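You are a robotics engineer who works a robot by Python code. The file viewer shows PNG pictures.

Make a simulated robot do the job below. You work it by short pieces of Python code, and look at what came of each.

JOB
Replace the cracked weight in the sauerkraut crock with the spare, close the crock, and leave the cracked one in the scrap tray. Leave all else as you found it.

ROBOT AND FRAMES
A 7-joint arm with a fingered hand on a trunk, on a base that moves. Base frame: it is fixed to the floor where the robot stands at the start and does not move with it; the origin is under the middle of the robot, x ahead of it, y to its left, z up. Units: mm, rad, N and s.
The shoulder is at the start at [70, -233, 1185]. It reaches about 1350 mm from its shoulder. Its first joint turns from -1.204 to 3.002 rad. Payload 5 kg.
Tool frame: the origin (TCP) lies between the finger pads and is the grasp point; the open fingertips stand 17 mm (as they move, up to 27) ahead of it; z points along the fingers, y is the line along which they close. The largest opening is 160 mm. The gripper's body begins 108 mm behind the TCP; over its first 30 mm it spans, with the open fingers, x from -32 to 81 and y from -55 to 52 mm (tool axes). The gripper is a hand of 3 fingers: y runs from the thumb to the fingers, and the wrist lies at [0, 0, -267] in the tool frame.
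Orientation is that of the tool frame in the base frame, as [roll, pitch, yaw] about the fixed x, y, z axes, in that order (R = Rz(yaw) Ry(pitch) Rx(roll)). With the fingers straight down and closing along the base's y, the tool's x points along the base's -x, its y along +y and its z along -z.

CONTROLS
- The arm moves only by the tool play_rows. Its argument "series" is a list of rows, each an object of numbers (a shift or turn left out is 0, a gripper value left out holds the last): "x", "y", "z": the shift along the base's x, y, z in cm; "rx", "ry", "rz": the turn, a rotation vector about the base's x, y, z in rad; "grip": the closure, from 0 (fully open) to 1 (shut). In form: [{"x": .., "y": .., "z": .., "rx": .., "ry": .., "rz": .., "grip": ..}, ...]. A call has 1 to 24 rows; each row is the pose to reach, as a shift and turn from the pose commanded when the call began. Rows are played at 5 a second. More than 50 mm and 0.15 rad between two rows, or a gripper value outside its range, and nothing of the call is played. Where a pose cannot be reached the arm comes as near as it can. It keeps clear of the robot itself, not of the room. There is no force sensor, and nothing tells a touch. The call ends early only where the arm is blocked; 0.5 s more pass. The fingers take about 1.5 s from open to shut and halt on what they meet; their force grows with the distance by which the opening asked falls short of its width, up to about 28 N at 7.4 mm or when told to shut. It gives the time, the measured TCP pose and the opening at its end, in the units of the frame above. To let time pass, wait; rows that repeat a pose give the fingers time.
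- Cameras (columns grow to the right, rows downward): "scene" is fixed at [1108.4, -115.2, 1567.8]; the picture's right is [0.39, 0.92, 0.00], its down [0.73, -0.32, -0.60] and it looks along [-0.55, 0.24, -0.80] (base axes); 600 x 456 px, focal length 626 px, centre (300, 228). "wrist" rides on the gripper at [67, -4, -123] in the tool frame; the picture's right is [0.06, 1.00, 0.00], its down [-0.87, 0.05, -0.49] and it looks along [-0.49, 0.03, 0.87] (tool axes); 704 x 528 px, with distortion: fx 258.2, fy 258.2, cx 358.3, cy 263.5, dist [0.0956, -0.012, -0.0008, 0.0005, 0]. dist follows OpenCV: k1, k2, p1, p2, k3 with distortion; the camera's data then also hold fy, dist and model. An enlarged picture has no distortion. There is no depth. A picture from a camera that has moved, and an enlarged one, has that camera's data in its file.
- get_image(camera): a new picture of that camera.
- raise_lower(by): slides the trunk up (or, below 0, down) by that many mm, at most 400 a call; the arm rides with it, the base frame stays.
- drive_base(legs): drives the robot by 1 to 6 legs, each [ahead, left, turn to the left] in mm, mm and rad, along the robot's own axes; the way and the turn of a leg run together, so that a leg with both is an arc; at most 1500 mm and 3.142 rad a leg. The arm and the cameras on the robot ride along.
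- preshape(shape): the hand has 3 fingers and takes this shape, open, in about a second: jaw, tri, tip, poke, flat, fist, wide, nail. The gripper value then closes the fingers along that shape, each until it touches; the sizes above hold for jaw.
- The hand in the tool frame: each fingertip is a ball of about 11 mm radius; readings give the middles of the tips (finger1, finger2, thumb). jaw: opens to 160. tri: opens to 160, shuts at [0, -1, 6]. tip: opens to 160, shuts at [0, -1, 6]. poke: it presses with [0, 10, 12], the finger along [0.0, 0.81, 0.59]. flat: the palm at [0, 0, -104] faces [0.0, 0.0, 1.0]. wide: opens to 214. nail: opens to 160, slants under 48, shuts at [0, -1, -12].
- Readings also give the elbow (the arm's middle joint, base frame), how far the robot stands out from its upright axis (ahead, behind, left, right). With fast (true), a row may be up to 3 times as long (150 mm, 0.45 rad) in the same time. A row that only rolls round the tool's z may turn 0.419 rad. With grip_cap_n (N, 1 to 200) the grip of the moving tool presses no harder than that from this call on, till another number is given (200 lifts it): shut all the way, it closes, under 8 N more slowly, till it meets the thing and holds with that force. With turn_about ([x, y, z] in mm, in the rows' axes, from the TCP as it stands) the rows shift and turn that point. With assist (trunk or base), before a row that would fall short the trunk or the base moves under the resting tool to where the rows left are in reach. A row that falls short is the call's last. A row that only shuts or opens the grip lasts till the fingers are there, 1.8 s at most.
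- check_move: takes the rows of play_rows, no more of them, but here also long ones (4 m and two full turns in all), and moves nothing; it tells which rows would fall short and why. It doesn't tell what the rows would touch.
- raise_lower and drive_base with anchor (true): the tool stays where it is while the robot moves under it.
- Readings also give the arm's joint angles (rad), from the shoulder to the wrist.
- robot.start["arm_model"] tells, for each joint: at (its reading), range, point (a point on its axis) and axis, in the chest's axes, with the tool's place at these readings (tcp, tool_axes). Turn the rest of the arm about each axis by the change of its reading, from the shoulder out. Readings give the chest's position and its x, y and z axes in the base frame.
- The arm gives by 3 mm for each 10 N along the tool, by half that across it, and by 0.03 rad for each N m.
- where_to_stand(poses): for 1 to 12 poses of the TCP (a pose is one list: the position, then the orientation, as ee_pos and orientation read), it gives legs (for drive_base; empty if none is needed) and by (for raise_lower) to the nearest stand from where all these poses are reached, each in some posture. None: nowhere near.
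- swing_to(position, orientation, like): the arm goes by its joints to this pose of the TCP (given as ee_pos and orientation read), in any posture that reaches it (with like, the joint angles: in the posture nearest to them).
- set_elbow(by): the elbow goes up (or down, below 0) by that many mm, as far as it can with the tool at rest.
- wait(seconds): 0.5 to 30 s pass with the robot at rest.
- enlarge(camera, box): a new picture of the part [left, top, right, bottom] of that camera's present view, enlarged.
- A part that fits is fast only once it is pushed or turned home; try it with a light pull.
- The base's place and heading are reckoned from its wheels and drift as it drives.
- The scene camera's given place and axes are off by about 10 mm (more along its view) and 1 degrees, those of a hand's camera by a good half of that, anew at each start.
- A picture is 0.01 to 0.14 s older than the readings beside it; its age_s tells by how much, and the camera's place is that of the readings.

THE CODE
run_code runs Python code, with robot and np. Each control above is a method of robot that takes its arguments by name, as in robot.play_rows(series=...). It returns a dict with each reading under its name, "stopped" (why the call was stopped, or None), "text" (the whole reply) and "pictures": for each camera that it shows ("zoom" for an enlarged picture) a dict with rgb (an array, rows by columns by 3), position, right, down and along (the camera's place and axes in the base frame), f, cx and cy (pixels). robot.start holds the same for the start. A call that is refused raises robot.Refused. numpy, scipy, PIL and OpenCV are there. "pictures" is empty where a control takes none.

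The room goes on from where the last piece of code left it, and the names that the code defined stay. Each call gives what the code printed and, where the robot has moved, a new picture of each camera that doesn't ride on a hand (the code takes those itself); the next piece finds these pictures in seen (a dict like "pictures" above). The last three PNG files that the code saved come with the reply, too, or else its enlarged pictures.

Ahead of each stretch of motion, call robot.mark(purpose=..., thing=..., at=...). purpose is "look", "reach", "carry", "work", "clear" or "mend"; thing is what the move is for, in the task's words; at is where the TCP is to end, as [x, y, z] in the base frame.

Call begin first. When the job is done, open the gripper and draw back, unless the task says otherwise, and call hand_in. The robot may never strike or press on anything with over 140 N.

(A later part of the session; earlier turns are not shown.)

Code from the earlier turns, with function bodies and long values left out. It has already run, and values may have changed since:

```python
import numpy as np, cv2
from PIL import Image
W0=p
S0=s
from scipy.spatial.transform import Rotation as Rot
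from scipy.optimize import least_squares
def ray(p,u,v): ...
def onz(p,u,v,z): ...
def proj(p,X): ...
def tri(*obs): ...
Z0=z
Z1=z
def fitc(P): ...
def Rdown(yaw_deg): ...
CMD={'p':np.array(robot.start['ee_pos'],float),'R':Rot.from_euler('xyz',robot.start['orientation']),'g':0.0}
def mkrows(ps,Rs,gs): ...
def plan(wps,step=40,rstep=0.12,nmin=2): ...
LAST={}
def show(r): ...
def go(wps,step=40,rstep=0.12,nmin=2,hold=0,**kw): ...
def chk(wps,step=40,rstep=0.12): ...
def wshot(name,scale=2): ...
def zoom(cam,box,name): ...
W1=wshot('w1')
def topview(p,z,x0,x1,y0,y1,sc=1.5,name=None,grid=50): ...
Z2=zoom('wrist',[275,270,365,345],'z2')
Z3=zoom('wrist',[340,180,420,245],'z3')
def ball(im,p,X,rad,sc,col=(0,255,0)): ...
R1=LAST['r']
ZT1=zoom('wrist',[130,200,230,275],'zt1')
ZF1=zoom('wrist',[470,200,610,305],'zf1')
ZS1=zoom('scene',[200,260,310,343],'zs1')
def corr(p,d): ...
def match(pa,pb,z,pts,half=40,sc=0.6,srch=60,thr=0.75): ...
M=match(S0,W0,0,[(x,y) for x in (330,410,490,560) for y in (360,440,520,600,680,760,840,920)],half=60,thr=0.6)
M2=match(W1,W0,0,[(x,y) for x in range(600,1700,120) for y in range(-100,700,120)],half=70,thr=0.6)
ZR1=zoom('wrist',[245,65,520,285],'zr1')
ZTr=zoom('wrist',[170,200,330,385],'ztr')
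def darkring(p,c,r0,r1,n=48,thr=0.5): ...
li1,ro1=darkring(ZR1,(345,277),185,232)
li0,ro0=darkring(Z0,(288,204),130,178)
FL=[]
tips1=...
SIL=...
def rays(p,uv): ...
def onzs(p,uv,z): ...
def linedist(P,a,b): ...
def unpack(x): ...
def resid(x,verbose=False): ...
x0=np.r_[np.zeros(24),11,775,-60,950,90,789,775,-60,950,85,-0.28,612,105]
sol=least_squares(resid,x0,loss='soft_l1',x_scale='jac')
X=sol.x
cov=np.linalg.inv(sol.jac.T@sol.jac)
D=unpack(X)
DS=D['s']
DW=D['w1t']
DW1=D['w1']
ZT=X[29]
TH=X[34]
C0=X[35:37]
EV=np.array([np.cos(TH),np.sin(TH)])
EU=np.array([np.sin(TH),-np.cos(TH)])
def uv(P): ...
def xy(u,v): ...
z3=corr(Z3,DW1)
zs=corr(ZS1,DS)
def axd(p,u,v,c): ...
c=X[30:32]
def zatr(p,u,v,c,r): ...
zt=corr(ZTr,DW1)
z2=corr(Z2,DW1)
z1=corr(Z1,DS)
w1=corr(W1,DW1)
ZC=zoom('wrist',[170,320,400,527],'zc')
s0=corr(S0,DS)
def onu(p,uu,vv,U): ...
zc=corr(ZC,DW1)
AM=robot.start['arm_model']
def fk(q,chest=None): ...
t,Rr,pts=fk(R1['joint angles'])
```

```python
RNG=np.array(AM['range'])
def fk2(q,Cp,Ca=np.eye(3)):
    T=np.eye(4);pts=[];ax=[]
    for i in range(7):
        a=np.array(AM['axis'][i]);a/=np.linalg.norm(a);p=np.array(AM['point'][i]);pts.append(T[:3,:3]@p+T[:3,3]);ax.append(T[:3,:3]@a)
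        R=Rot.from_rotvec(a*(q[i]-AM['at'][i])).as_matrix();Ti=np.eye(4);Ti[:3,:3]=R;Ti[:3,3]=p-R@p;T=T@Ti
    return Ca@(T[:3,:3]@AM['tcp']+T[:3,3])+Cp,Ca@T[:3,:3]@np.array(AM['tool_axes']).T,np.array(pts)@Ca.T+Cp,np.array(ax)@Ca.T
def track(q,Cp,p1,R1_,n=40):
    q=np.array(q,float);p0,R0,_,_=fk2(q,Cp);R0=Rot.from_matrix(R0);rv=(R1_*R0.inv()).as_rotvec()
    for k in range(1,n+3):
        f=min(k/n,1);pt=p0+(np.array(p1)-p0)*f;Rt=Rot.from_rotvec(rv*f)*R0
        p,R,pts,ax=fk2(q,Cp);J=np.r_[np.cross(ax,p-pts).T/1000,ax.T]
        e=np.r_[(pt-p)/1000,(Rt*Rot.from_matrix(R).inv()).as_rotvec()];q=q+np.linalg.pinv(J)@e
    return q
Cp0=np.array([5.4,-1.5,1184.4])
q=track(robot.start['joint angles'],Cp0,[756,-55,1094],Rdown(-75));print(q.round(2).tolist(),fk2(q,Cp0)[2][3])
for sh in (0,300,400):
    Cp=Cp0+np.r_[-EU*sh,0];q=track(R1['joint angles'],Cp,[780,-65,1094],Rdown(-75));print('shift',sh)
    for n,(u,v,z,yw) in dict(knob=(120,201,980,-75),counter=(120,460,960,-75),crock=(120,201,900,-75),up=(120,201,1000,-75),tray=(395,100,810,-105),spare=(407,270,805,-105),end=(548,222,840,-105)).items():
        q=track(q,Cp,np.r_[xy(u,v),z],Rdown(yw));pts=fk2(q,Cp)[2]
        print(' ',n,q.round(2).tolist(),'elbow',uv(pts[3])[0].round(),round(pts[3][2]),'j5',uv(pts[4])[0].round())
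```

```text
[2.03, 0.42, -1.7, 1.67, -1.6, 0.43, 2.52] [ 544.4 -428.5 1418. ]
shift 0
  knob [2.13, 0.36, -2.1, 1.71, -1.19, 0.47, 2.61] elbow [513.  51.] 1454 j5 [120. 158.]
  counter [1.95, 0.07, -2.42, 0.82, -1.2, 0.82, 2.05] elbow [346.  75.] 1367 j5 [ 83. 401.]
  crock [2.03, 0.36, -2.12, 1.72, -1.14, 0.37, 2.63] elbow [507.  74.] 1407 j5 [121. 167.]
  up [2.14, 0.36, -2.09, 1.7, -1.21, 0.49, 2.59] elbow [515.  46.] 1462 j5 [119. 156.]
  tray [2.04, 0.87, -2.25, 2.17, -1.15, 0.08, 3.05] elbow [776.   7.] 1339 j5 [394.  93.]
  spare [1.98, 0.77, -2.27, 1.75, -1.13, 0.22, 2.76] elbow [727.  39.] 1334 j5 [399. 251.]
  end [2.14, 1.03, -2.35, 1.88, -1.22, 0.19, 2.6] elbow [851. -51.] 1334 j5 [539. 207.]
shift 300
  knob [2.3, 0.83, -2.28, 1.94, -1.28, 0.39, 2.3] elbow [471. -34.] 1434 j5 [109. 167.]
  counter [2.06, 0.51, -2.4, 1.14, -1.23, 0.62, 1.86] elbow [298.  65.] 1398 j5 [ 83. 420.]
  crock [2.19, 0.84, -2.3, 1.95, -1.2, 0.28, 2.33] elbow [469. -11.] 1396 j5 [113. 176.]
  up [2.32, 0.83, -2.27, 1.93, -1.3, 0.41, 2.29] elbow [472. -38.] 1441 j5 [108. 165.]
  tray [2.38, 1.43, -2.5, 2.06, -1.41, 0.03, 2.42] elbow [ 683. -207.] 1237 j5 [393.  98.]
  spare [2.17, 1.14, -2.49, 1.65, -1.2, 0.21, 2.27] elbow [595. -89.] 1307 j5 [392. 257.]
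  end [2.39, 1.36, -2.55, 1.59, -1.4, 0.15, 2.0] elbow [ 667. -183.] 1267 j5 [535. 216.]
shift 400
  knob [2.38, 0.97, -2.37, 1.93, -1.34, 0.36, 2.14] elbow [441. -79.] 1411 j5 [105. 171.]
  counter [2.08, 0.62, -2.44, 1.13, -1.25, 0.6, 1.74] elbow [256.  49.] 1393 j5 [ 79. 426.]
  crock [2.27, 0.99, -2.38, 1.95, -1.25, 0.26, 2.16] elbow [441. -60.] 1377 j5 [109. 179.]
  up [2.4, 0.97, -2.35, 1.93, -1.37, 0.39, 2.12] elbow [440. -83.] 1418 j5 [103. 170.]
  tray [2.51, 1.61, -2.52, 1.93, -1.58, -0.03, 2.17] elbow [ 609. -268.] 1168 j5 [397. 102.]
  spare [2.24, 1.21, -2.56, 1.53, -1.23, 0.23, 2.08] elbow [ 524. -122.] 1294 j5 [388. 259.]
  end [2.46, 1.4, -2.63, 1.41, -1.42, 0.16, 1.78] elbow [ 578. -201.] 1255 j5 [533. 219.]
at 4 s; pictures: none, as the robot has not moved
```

```python
AX=np.array(AM['axis']);AX/=np.linalg.norm(AX,axis=1)[:,None];PT=np.array(AM['point']);AT=np.array(AM['at']);TA=np.array(AM['tool_axes']).T
KK=[np.array([[0,-a[2],a[1]],[a[2],0,-a[0]],[-a[1],a[0],0]]) for a in AX]
def fk3(q,Cp,Ca):
    R=Ca.copy();t=Cp.copy();pts=np.zeros((7,3));ax=np.zeros((7,3))
    for i in range(7):
        pts[i]=R@PT[i]+t;ax[i]=R@AX[i];a=q[i]-AT[i];Ri=np.eye(3)+np.sin(a)*KK[i]+(1-np.cos(a))*KK[i]@KK[i]
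        t=t+R@(PT[i]-Ri@PT[i]);R=R@Ri
    return R@AM['tcp']+t,R@TA,pts,ax
def ikstep(q,Cp,Ca,pt,Rt,it=30):
    for k in range(it):
        p,R,pts,ax=fk3(q,Cp,Ca);J=np.r_[np.cross(ax,p-pts).T/1000,ax.T]
        e=np.r_[(pt-p)/1000,cv2.Rodrigues(Rt@R.T)[0].ravel()]
        if np.abs(e).max()<2e-4: break
        dq=J.T@np.linalg.solve(J@J.T+1e-5*np.eye(6),e);q=q+dq*min(1,0.2/np.abs(dq).max())
    return q,J,pts,np.abs(e).max()<2e-3
def sweep(Cp,Ca,pt,Rt,q0):
    q,J,pts,ok=ikstep(np.array(q0),Cp,Ca,pt,Rt,80);out=[]
    if not ok: return out
    for sg in (1,-1):
        qq=q.copy();JJ=J;nprev=None
        for k in range(14):
            n=np.linalg.svd(JJ)[2][-1]
            n=n*(np.sign(n@nprev) if nprev is not None else sg*np.sign(n[0]));nprev=n
            qq,JJ,pts,ok=ikstep(qq+0.1*n,Cp,Ca,pt,Rt,6)
            mg=np.minimum(qq-RNG[:,0],RNG[:,1]-qq)[:6].min()
            if ok: out.append((mg,qq.copy(),pts.copy()))
    return out
def wallgap(pts):
    P=np.vstack([pts[3]+(pts[4]-pts[3])*f for f in np.linspace(0,1,6)]+[pts[2]+(pts[3]-pts[2])*f for f in np.linspace(0,1,4)]);U=uv(P)
    return np.hypot(np.maximum(635-U[:,0],0),np.maximum(-80-U[:,1],0)).min()
TG=dict(knob=(120,201,1020,-75),counter=(120,460,960,-75),crock=(120,201,880,-75),trayhi=(395,100,950,-105),tray=(395,100,805,-105),spare=(407,270,805,-105))
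for sh,dv,hd,tz in [(400,0,0,0),(400,-100,0,0),(400,0,0,100),(400,0,0,-100),(400,0,0,-200),(400,0,-0.27,0),(400,0,-0.5,0),(400,0,0.3,0),(500,0,-0.27,0)]:
    Ca=Rot.from_euler('z',hd).as_matrix();Cp=Cp0+np.r_[-EU*sh+EV*dv,tz];s=''
    for n,(u,v,z,yw) in TG.items():
        o=sweep(Cp,Ca,np.r_[xy(u,v),z],Rdown(yw).as_matrix(),[2.3,0.8,-2.3,1.8,-1.2,0.4,2.2])
        if not o: s+=f' {n}:X';continue
        b=max(o,key=lambda t:t[0]);g=[wallgap(t[2]) for t in o if t[0]>0.05]
        s+=f' {n}:{b[0]:.2f}/{min(g) if g else -1:.0f}..{max(g) if g else -1:.0f}'
    print(sh,dv,hd,tz,s)
```

```text
400 0 0 0  knob:0.11/194..207 counter:0.16/362..377 crock:0.21/174..207 trayhi:-0.34/-1..-1 tray:-0.06/-1..-1 spare:0.15/107..116
400 -100 0 0  knob:0.10/260..276 counter:-0.10/-1..-1 crock:0.21/226..265 trayhi:-0.08/-1..-1 tray:0.10/146..148 spare:0.21/174..192
400 0 0 100  knob:0.17/180..205 counter:0.24/345..369 crock:0.26/170..202 trayhi:-0.16/-1..-1 tray:0.16/116..116 spare:0.29/107..121
400 0 0 -100  knob:0.06/233..233 counter:0.08/400..400 crock:0.10/186..205 trayhi:-0.33/-1..-1 tray:-0.28/-1..-1 spare:0.05/121..121
400 0 0 -200  knob:0.00/-1..-1 counter:-0.07/-1..-1 crock:0.08/216..224 trayhi:-0.33/-1..-1 tray:-0.33/-1..-1 spare:-0.08/-1..-1
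400 0 -0.27 0  knob:0.25/217..292 counter:0.17/435..448 crock:0.32/191..271 trayhi:0.07/146..146 tray:0.23/121..133 spare:0.27/123..159
400 0 -0.5 0  knob:0.34/248..367 counter:-0.12/-1..-1 crock:0.35/219..336 trayhi:0.20/155..188 tray:0.31/133..168 spare:0.31/160..205
400 0 0.3 0  knob:-0.23/-1..-1 counter:0.04/-1..-1 crock:-0.14/-1..-1 trayhi:-0.44/-1..-1 tray:-0.02/-1..-1 spare:-0.06/-1..-1
500 0 -0.27 0  knob:0.16/273..320 counter:0.15/494..499 crock:0.26/242..304 trayhi:0.03/-1..-1 tray:0.17/176..187 spare:0.25/205..230
at 4 s; pictures: none, as the robot has not moved
```

```python
TG['counter']=(130,455,975,-75);TG['trayhi']=(330,120,1000,-105)
for sh,dv,hd,tz in [(400,0,-0.33,0),(360,0,-0.33,0),(400,40,-0.4,0),(360,40,-0.4,0),(400,-40,-0.33,0),(400,40,-0.33,0)]:
    Ca=Rot.from_euler('z',hd).as_matrix();Cp=Cp0+np.r_[-EU*sh+EV*dv,tz];s=''
    for n,(u,v,z,yw) in TG.items():
        o=sweep(Cp,Ca,np.r_[xy(u,v),z],Rdown(yw).as_matrix(),[2.3,0.8,-2.3,1.8,-1.2,0.4,2.2])
        if not o: s+=f' {n}:X';continue
        b=max(o,key=lambda t:t[0]);g=[wallgap(t[2]) for t in o if t[0]>0.05]
        s+=f' {n}:{b[0]:.2f}/{min(g) if g else -1:.0f}..{max(g) if g else -1:.0f}/j7={b[1][6]:.1f}'
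    print(sh,dv,hd,tz,s)
topview(w1,912,850,1300,-500,100,1.8,'tc')
print(xy(130,455))
```

```text
400 0 -0.33 0  knob:0.27/226..304/j7=2.1 counter:0.16/451..454/j7=1.6 crock:0.33/197..295/j7=2.1 trayhi:0.15/168..195/j7=2.3 tray:0.26/123..144/j7=2.2 spare:0.29/132..168/j7=2.1
360 0 -0.33 0  knob:0.30/208..300/j7=2.2 counter:0.16/432..439/j7=1.6 crock:0.34/182..280/j7=2.2 trayhi:0.19/143..179/j7=2.4 tray:0.26/102..119/j7=2.3 spare:0.30/100..138/j7=2.1
400 40 -0.4 0  knob:0.32/205..309/j7=2.2 counter:0.22/408..432/j7=1.7 crock:0.34/185..286/j7=2.2 trayhi:0.19/159..195/j7=2.4 tray:0.27/115..134/j7=2.3 spare:0.31/113..159/j7=2.1
360 40 -0.4 0  knob:0.35/189..306/j7=2.2 counter:0.23/390..413/j7=1.7 crock:0.34/170..288/j7=2.2 trayhi:0.22/133..172/j7=2.5 tray:0.27/94..108/j7=2.4 spare:0.31/81..130/j7=2.2
400 -40 -0.33 0  knob:0.26/254..330/j7=2.1 counter:-0.15/-1..-1/j7=1.5 crock:0.33/220..302/j7=2.1 trayhi:0.15/187..214/j7=2.3 tray:0.27/135..161/j7=2.2 spare:0.29/162..199/j7=2.0
400 40 -0.33 0  knob:0.29/202..295/j7=2.2 counter:0.23/384..415/j7=1.7 crock:0.33/178..276/j7=2.2 trayhi:0.15/156..176/j7=2.4 tray:0.24/112..125/j7=2.3 spare:0.29/104..140/j7=2.1
[1026.3 -141.8]
at 4 s; pictures: tc.png
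```

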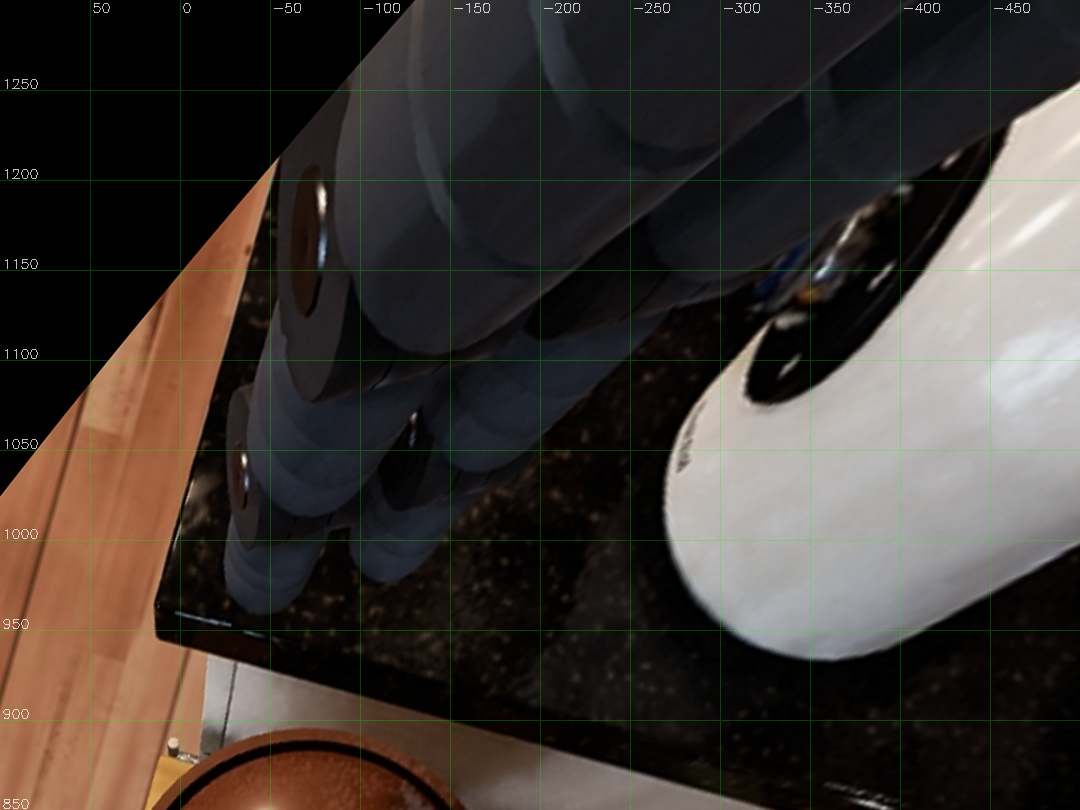

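```python
robot.mark(purpose='reach',thing='crock lid',at=[784,-65,980])
r=robot.drive_base(legs=[[90,392,-0.36]],anchor=True)
print(r['text']);LAST['r']=r
W2=wshot('w2');R2=r
```

```text
time_s: 12.3
ee_pos: [770.1, -40.8, 1089.1]
orientation: [3.14, 0.005, 1.846]
width: 160.1
shape: jaw
fingertips: [[15.4, 90.1, 6.0], [-15.2, 90.0, 4.8], [0.7, -91.6, 4.4]]
joint angles: [2.363, 0.571, -2.133, 1.899, -1.285, 0.574, 2.175]
elbow: [391.1, -251.0, 1519.4]
trunk travel left (down, up): [-575.0, 365.0]
robot x, y, heading: [160.5, 374.6, -0.34]
stands out: [813.0, 280.0, 280.0, 610.0]
chest position: [164.3, 367.2, 1183.9]
chest axes: [[0.9412, -0.3378, -0.0043], [0.3378, 0.9412, 0.0036], [0.0028, -0.0049, 1.0]]
at 12 s; pictures: scene, w2.png
```

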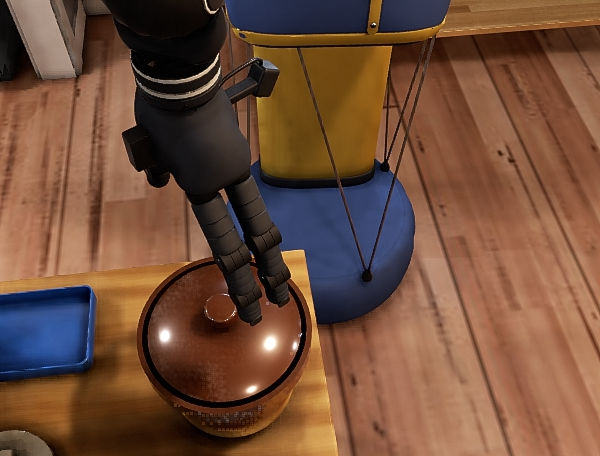

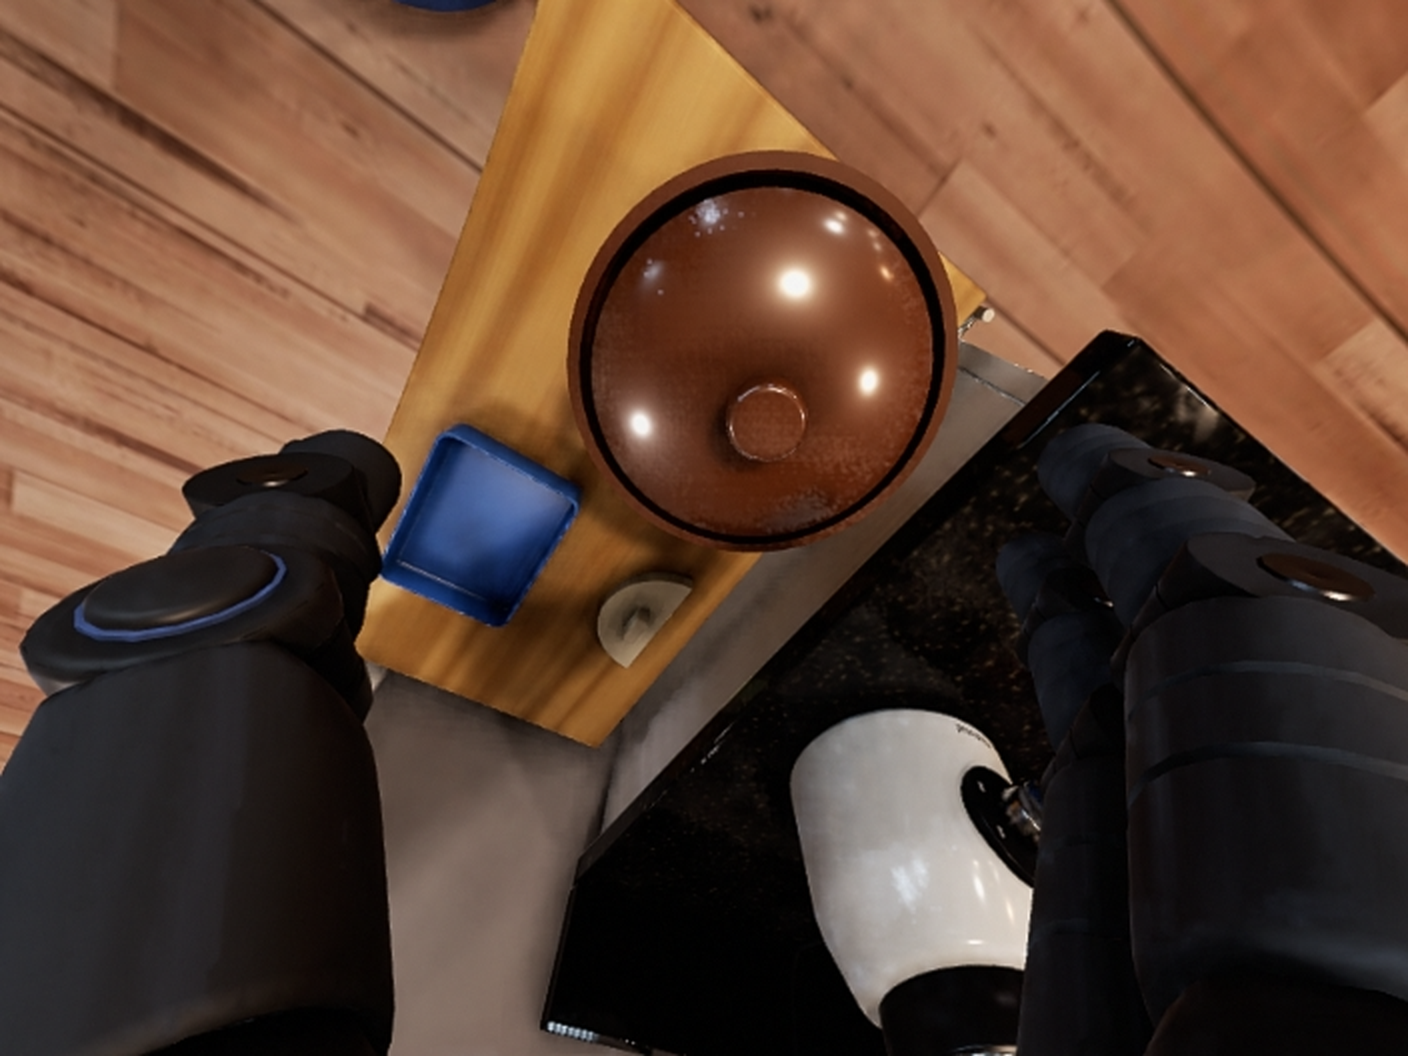

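```python
ZR2=zoom('wrist',[245,60,520,280],'zr2')
li2,ro2=darkring(ZR2,(353,279),185,236)
def xf(p,t):
    q=dict(p);Rz=Rot.from_euler('z',t[2]).as_matrix();c=np.array([784.3,-64.7,0])
    q['position']=Rz@(np.array(p['position'])-c)+c+[t[0],t[1],0]
    for k in('right','down','along'): q[k]=Rz@np.array(p[k])
    return q
sift=cv2.SIFT_create(contrastThreshold=0.01)
g=lambda p:cv2.cvtColor(p['rgb'],cv2.COLOR_RGB2GRAY)
Mf=match(w1,corr(W2,DW),0,[(x,y) for x in (1000,1200,1400,1600) for y in (150,300)]+[(x,y) for x in (-100,50,200) for y in(-350,-500,-650)],half=70,thr=0.9)
Mt=match(w1,corr(W2,DW),ZT+14,[tuple(xy(407,270))],half=60,sc=2,srch=40,thr=0.6)+match(w1,corr(W2,DW),ZT+28,[tuple(xy(320,150)),tuple(xy(470,150))],half=35,sc=2,srch=40,thr=0.6)+match(w1,corr(W2,DW),ZT,[tuple(xy(620,335))],half=40,sc=2,srch=40,thr=0.6)
for m in Mf+Mt: print(np.round([m[0],m[1],m[2]-m[0],m[3]-m[1],m[4]*100],1))
for zz in (938,940.25,942): print(zz,fitc(onzs(corr(ZR2,DW),ro2,zz))[:2],fitc(onzs(corr(ZR2,DW1),ro2,zz))[:2])
print(fitc(onzs(corr(ZR1,DW),ro1,940.25))[:2])
print(fitc(onzs(corr(ZR2,DW),li2,940.8))[:2])
```

```text
[1200.   300.     5.    25.    96.8]
[1400.   150.     6.7   28.3   94.2]
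[1400.   300.     5.    28.3   96.5]
[1600.   300.     6.7   31.7   97. ]
[-100.  -650.    18.3    5.    96.6]
[  50.  -650.    26.7    8.3   97.1]
[ 774.1 -359.4   15.    18.5   82.1]
[ 681.7 -243.5   13.    15.5   87.7]
[ 641.7 -388.1   15.    15.    80.9]
[ 780.  -582.    18.    18.5   73.6]
938 (array([794.6, -47.5]), np.float64(92.07767828776873)) (array([795.1, -47.5]), np.float64(92.08169336064238))
940.25 (array([794.2, -47. ]), np.float64(91.30629833812256)) (array([794.7, -47. ]), np.float64(91.3098750912593))
942 (array([793.9, -46.5]), np.float64(90.70633615506812)) (array([794.4, -46.6]), np.float64(90.70957199285378))
(array([783.9, -64.9]), np.float64(91.35456769559123))
(array([794.2, -46.5]), np.float64(85.0976645464184))
at 12 s; pictures: zr2.png
```

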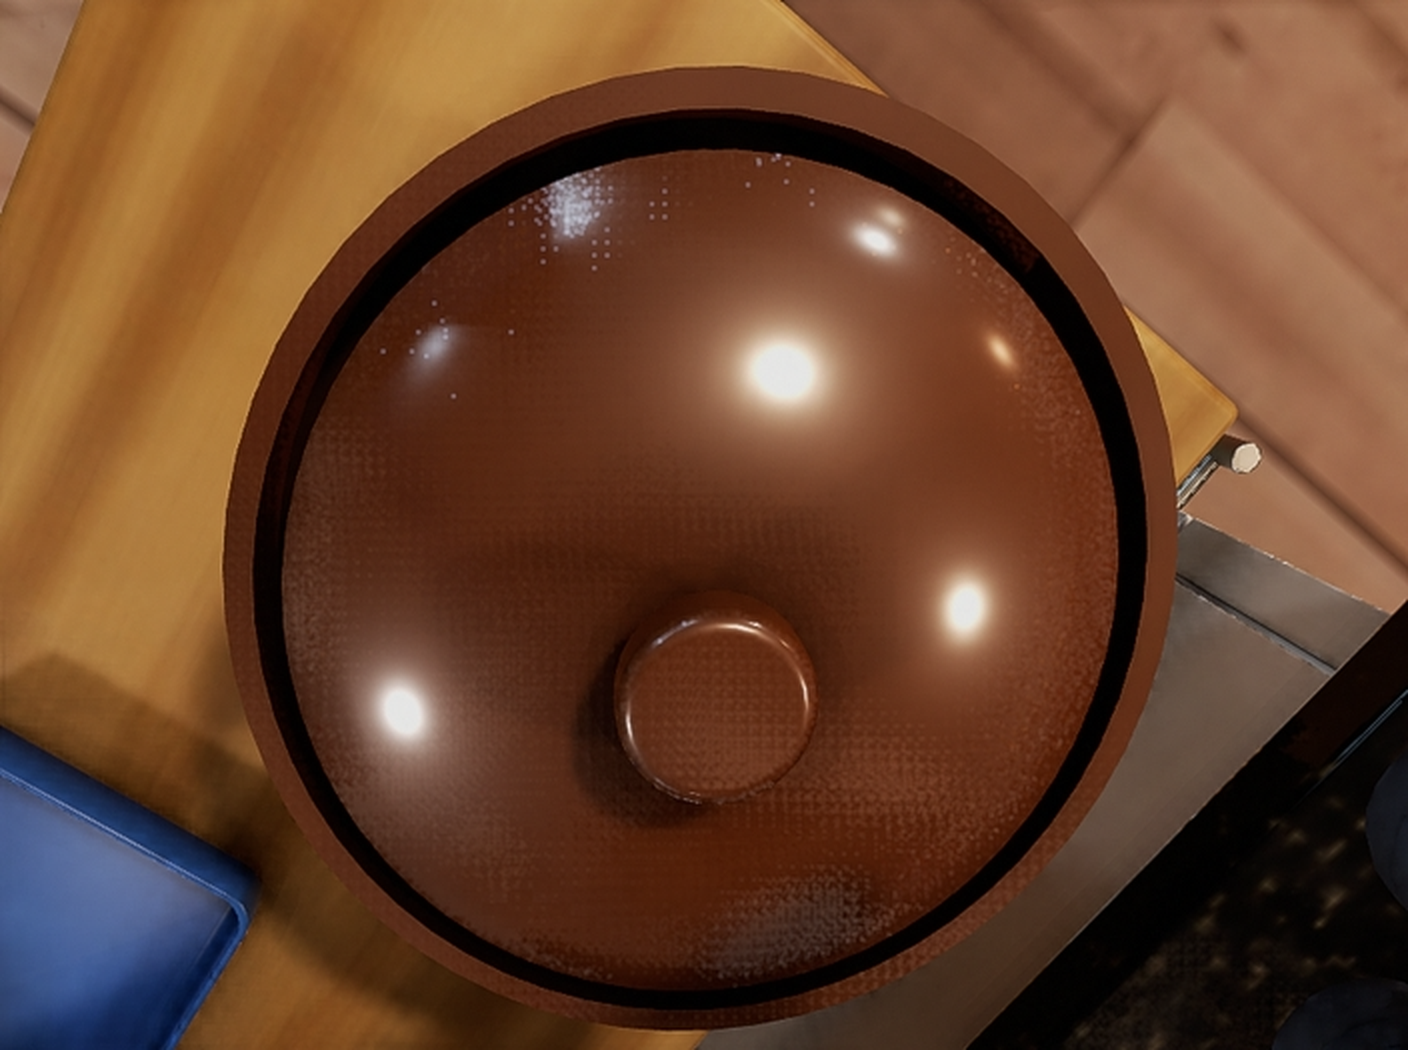

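```python
TO=np.array([10.2,17.8,0.016]);CC=np.array([794.4,-47.0])
def toO(P):
    P=np.array(P,float);c=np.array([784.3,-64.7]);a=TO[2];return np.array([[np.cos(a),-np.sin(a)],[np.sin(a),np.cos(a)]])@(P-c)+c+TO[:2]
C0=toO(X[35:37]);TH=X[34]+TO[2];EV=np.array([np.cos(TH),np.sin(TH)]);EU=np.array([np.sin(TH),-np.cos(TH)])
def sc(p): return xf(corr(p,DS),TO)
def wc(p): return corr(p,DW)
CMD.update(p=np.array(R2['ee_pos']),R=Rot.from_euler('xyz',R2['orientation']),g=0.0)
YL=-74.2
robot.mark(purpose='reach',thing='crock lid',at=[792.5,-47.5,984])
r=go([((790,-47,1035),Rdown(YL),0.45),((792.5,-47.5,984),None,0.56)],step=25)
R3=r;W3=wshot('w3');ZK3=zoom('wrist',[240,160,480,340],'zk3');ZS3=zoom('scene',[170,265,280,348],'zs3')
```

```text
{'stopped': None, 'time_s': 14.3, 'ee_pos': [791.7, -48.6, 984.1], 'orientation': [3.142, 0.003, 1.846], 'width': 70.5, 'fingertips': [[14.5, 43.5, 5.7], [-14.4, 42.6, 5.9], [-0.2, -49.8, 5.2]], 'joint angles': [2.224, 0.565, -2.169, 1.897, -1.197, 0.435, 2.201], 'elbow': [435.2, -266.0, 1463.5]}
rows 7 cmd [792.5 -47.5 984. ]
at 14 s; pictures: scene, w3.png, zk3.png, zs3.png
```

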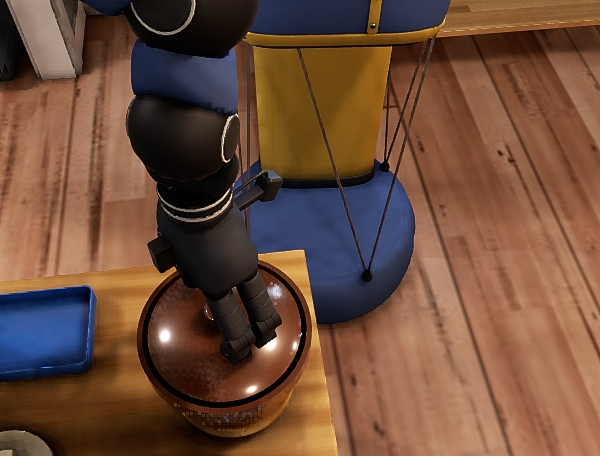

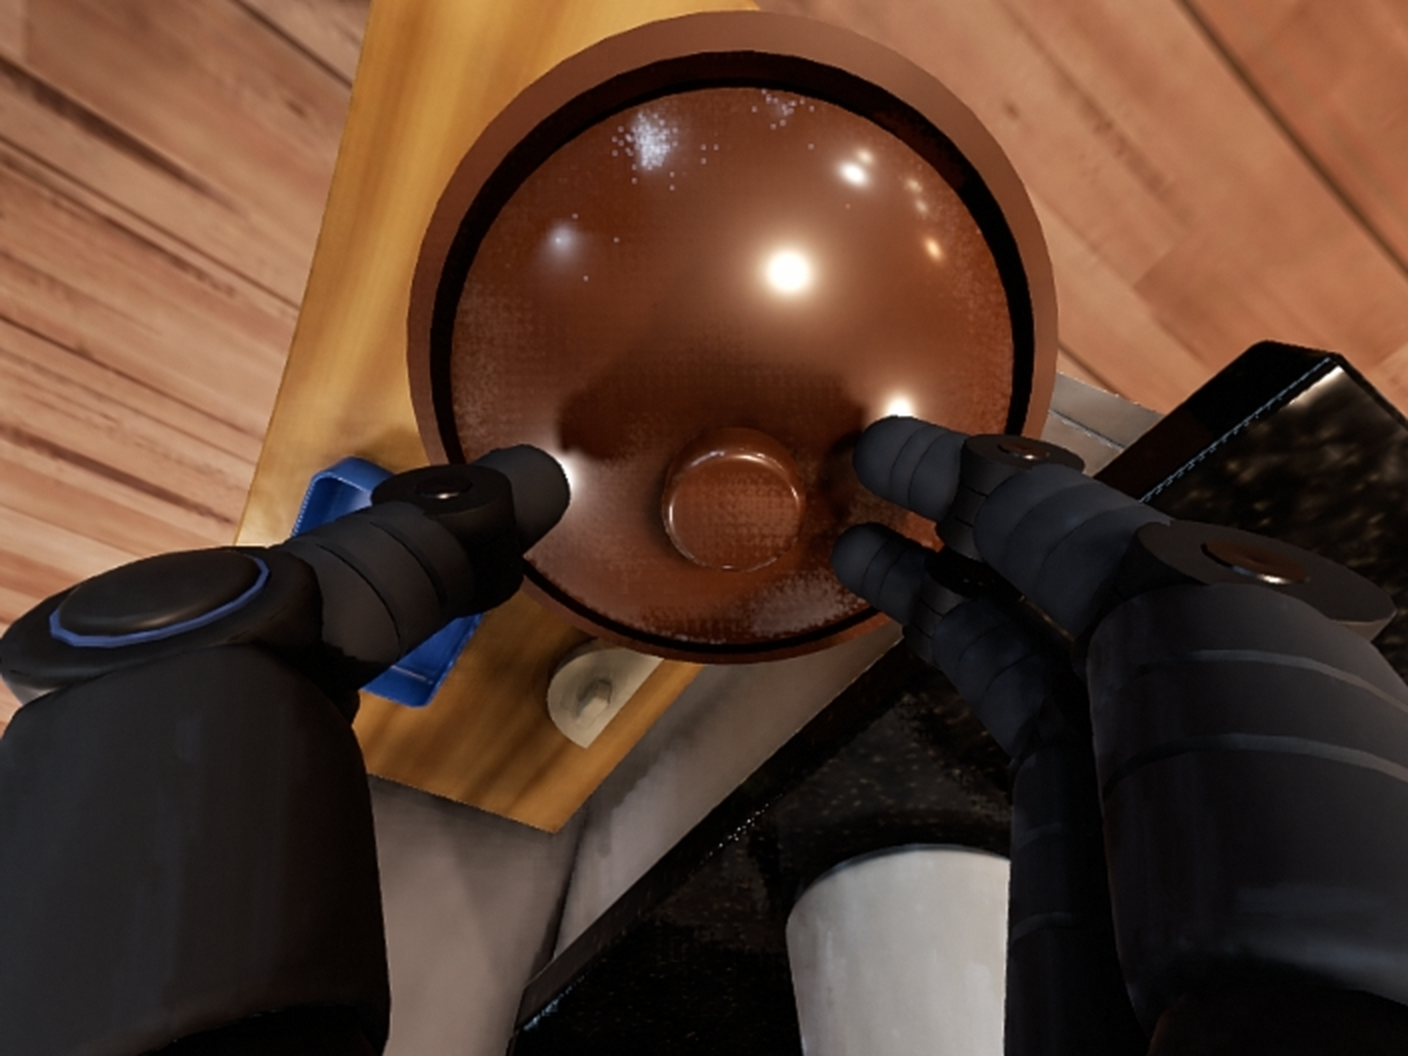

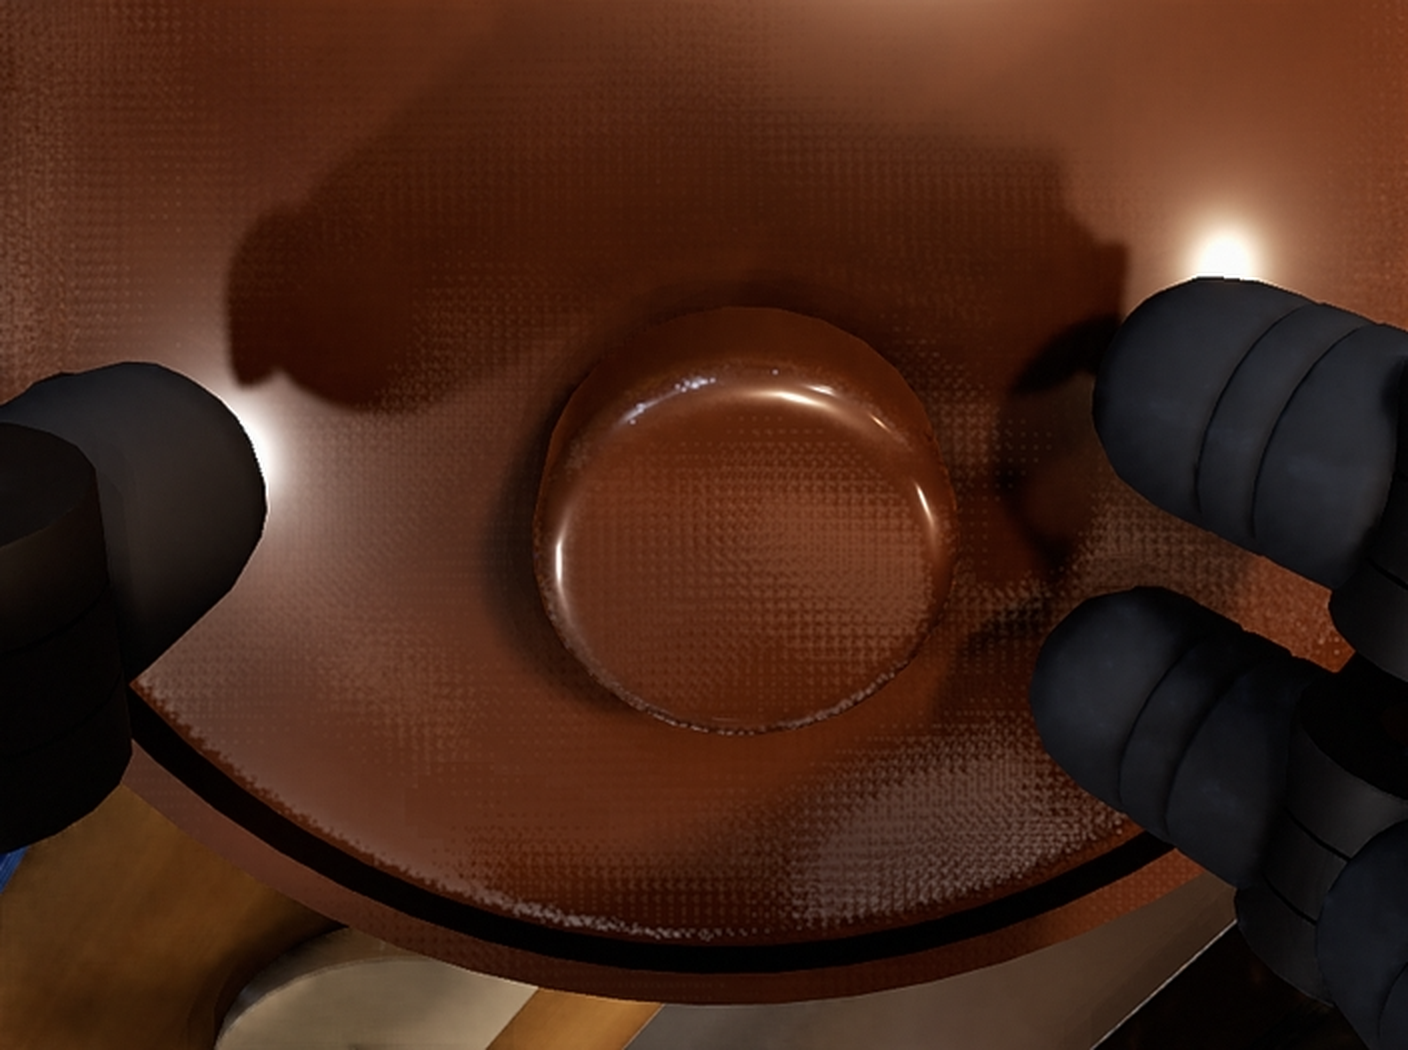

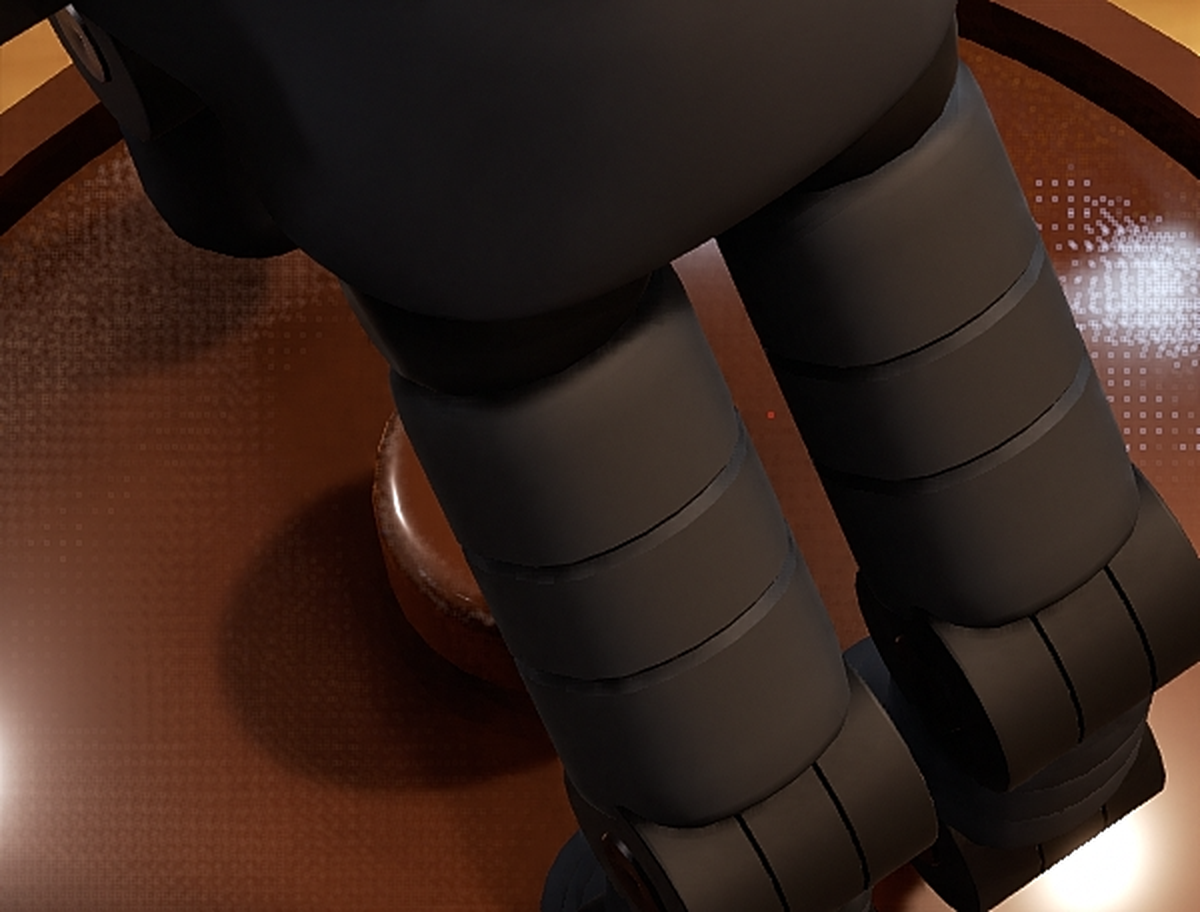

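```python
ZQ3=zoom('wrist',[540,150,704,273],'zq3');ZP3=zoom('wrist',[300,320,520,485],'zp3')
li3,ro3=darkring(W3,(367,176),125,160,thr=0.5)
print(len(ro3))
for zz in (936,938,940,942): print(zz,fitc(onzs(wc(W3),ro3,zz))[:2])
k3=wc(ZK3);print('knob',tri((k3,742/2,563/2),(xf(z3,TO),722/2,555/2)),tri((k3,742/2,563/2),(sc(ZS1),228/2,527/2)))
f=lambda I:(lambda g:cv2.GaussianBlur(g,(0,0),1.0)-cv2.GaussianBlur(g,(0,0),5))(np.log(cv2.cvtColor(I,cv2.COLOR_RGB2GRAY).astype(np.float32)+15))
zcO=xf(zc,TO);zfO=xf(corr(ZF1,DW1),TO)
for name,pa,pb,(u,v) in [('a',wc(W2),wc(ZP3),(300,395)),('b',zcO,wc(ZP3),(370,400)),('c',zcO,wc(ZP3),(430,390)),('d',wc(W2),wc(ZQ3),(25,395)),('e',wc(W2),wc(ZP3),(230,400))]:
    x,y=xy(u,v);s=[]
    for zz in np.arange(885,935,1.):
        A=f(topview(pa,zz,x-25,x+25,y-25,y+25,1.5,grid=0));B=f(topview(pb,zz,x-25,x+25,y-25,y+25,1.5,grid=0));s.append((float(np.corrcoef(A.ravel(),B.ravel())[0,1]),float(zz)))
    print(name,[(round(a,2),b) for a,b in sorted(s)[-3:]])
a=topview(wc(W2),912,880,1130,-330,60,1.8);b=topview(wc(W3),912,880,1130,-330,60,1.8);Image.fromarray(np.hstack([a,b])).save('tc.png')
```

```text
38
936 (array([797.2, -49.8]), np.float64(94.81917744342107))
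938 (array([796.9, -49.1]), np.float64(93.65689108478723))
940 (array([796.5, -48.4]), np.float64(92.49460472615756))
942 (array([796.2, -47.7]), np.float64(91.33231836752907))
knob (array([794.6, -46.1, 989.2]), [0.4, 0.4]) (array([795.2, -47.1, 987.5]), [0.2, 0.2])
a [(0.53, 924.0), (0.54, 922.0), (0.55, 923.0)]
b [(0.5, 932.0), (0.51, 930.0), (0.51, 931.0)]
c [(0.37, 911.0), (0.37, 913.0), (0.42, 912.0)]
d [(0.44, 918.0), (0.44, 920.0), (0.44, 919.0)]
e [(0.47, 918.0), (0.49, 916.0), (0.5, 917.0)]
at 14 s; pictures: zq3.png, zp3.png, tc.png
```

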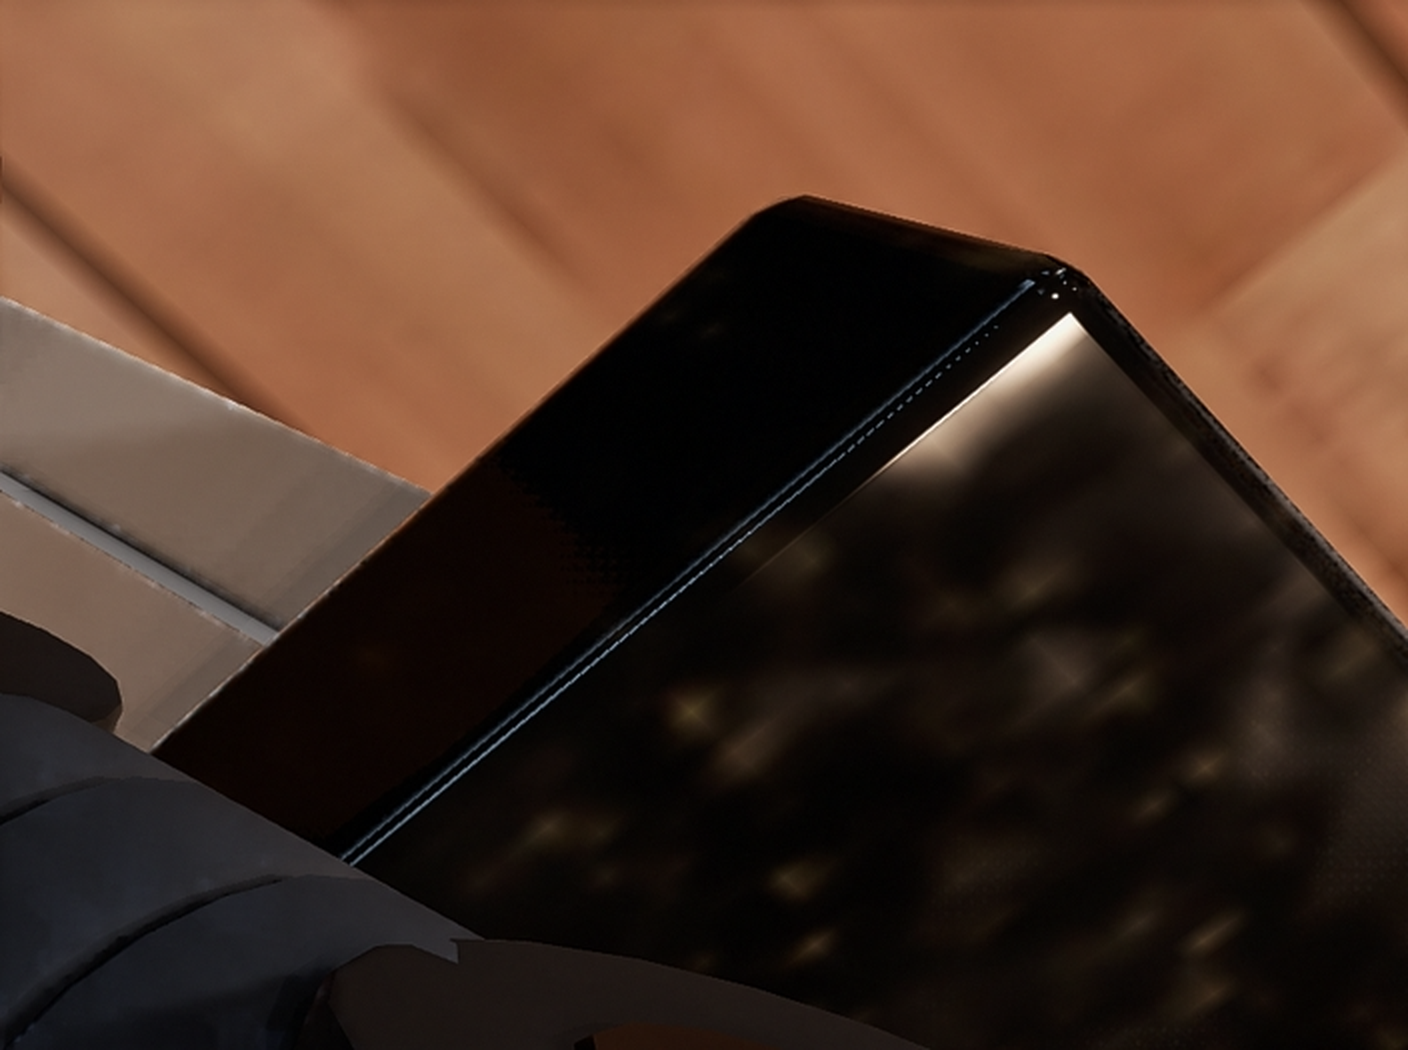

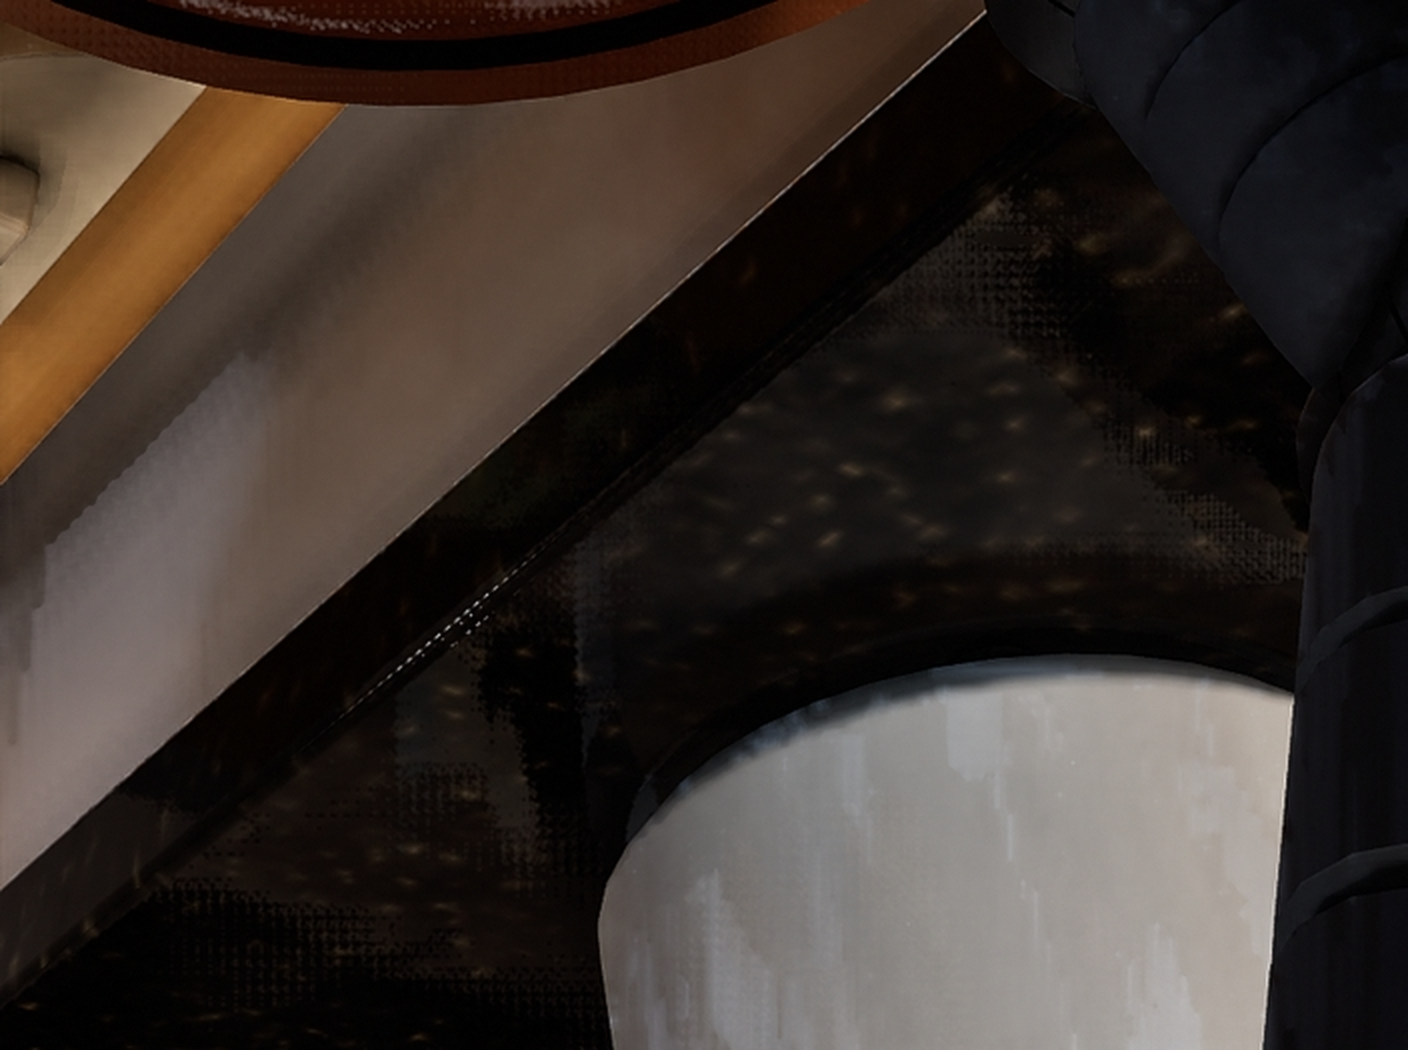

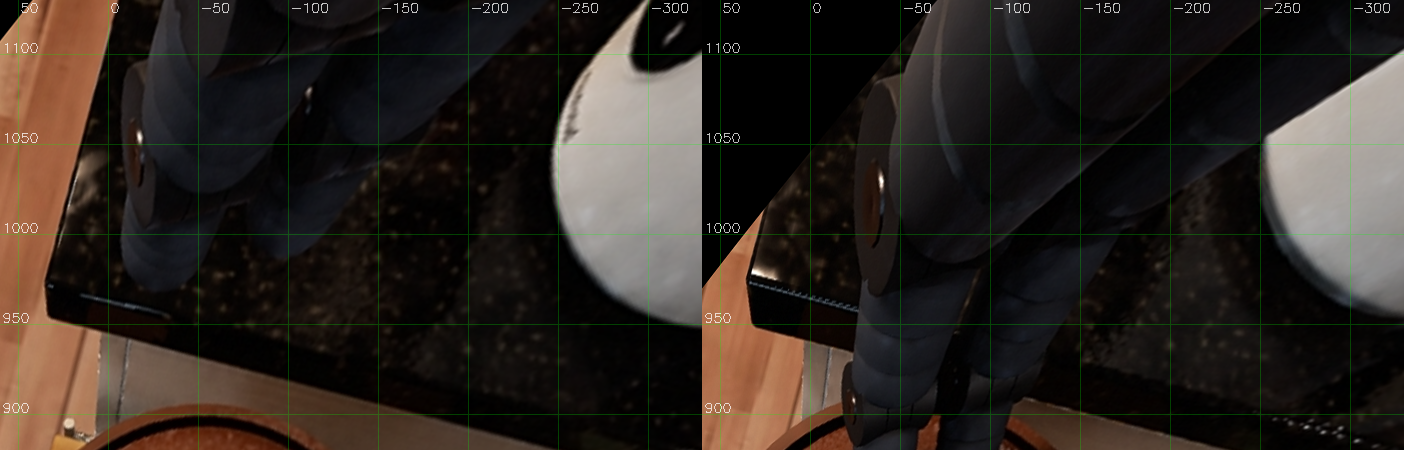

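```python
print('counter',tri((zfO,712/2,100/2),(wc(ZQ3),690/2,712/2)))
CC=np.array([795.0,-47.2])
r=go([((794.5,-46.3,983),None,1.0)],nmin=4,hold=3)
R4=r;W4=wshot('w4');ZK4=zoom('wrist',[240,160,480,340],'zk4')
```

```text
counter (array([970.5,  -4.5, 917.8]), [0.2, 0.2])
{'stopped': None, 'time_s': 17.6, 'ee_pos': [793.9, -47.4, 983.7], 'orientation': [3.142, 0.003, 1.846], 'width': 27.4, 'fingertips': [[15.0, 24.4, 5.9], [-15.4, 22.2, 5.5], [0.1, -24.2, 4.4]], 'joint angles': [2.22, 0.564, -2.168, 1.894, -1.197, 0.435, 2.201], 'elbow': [436.2, -259.3, 1464.8]}
rows 8 cmd [794.5 -46.3 983. ]
at 18 s; pictures: scene, w4.png, zk4.png
```

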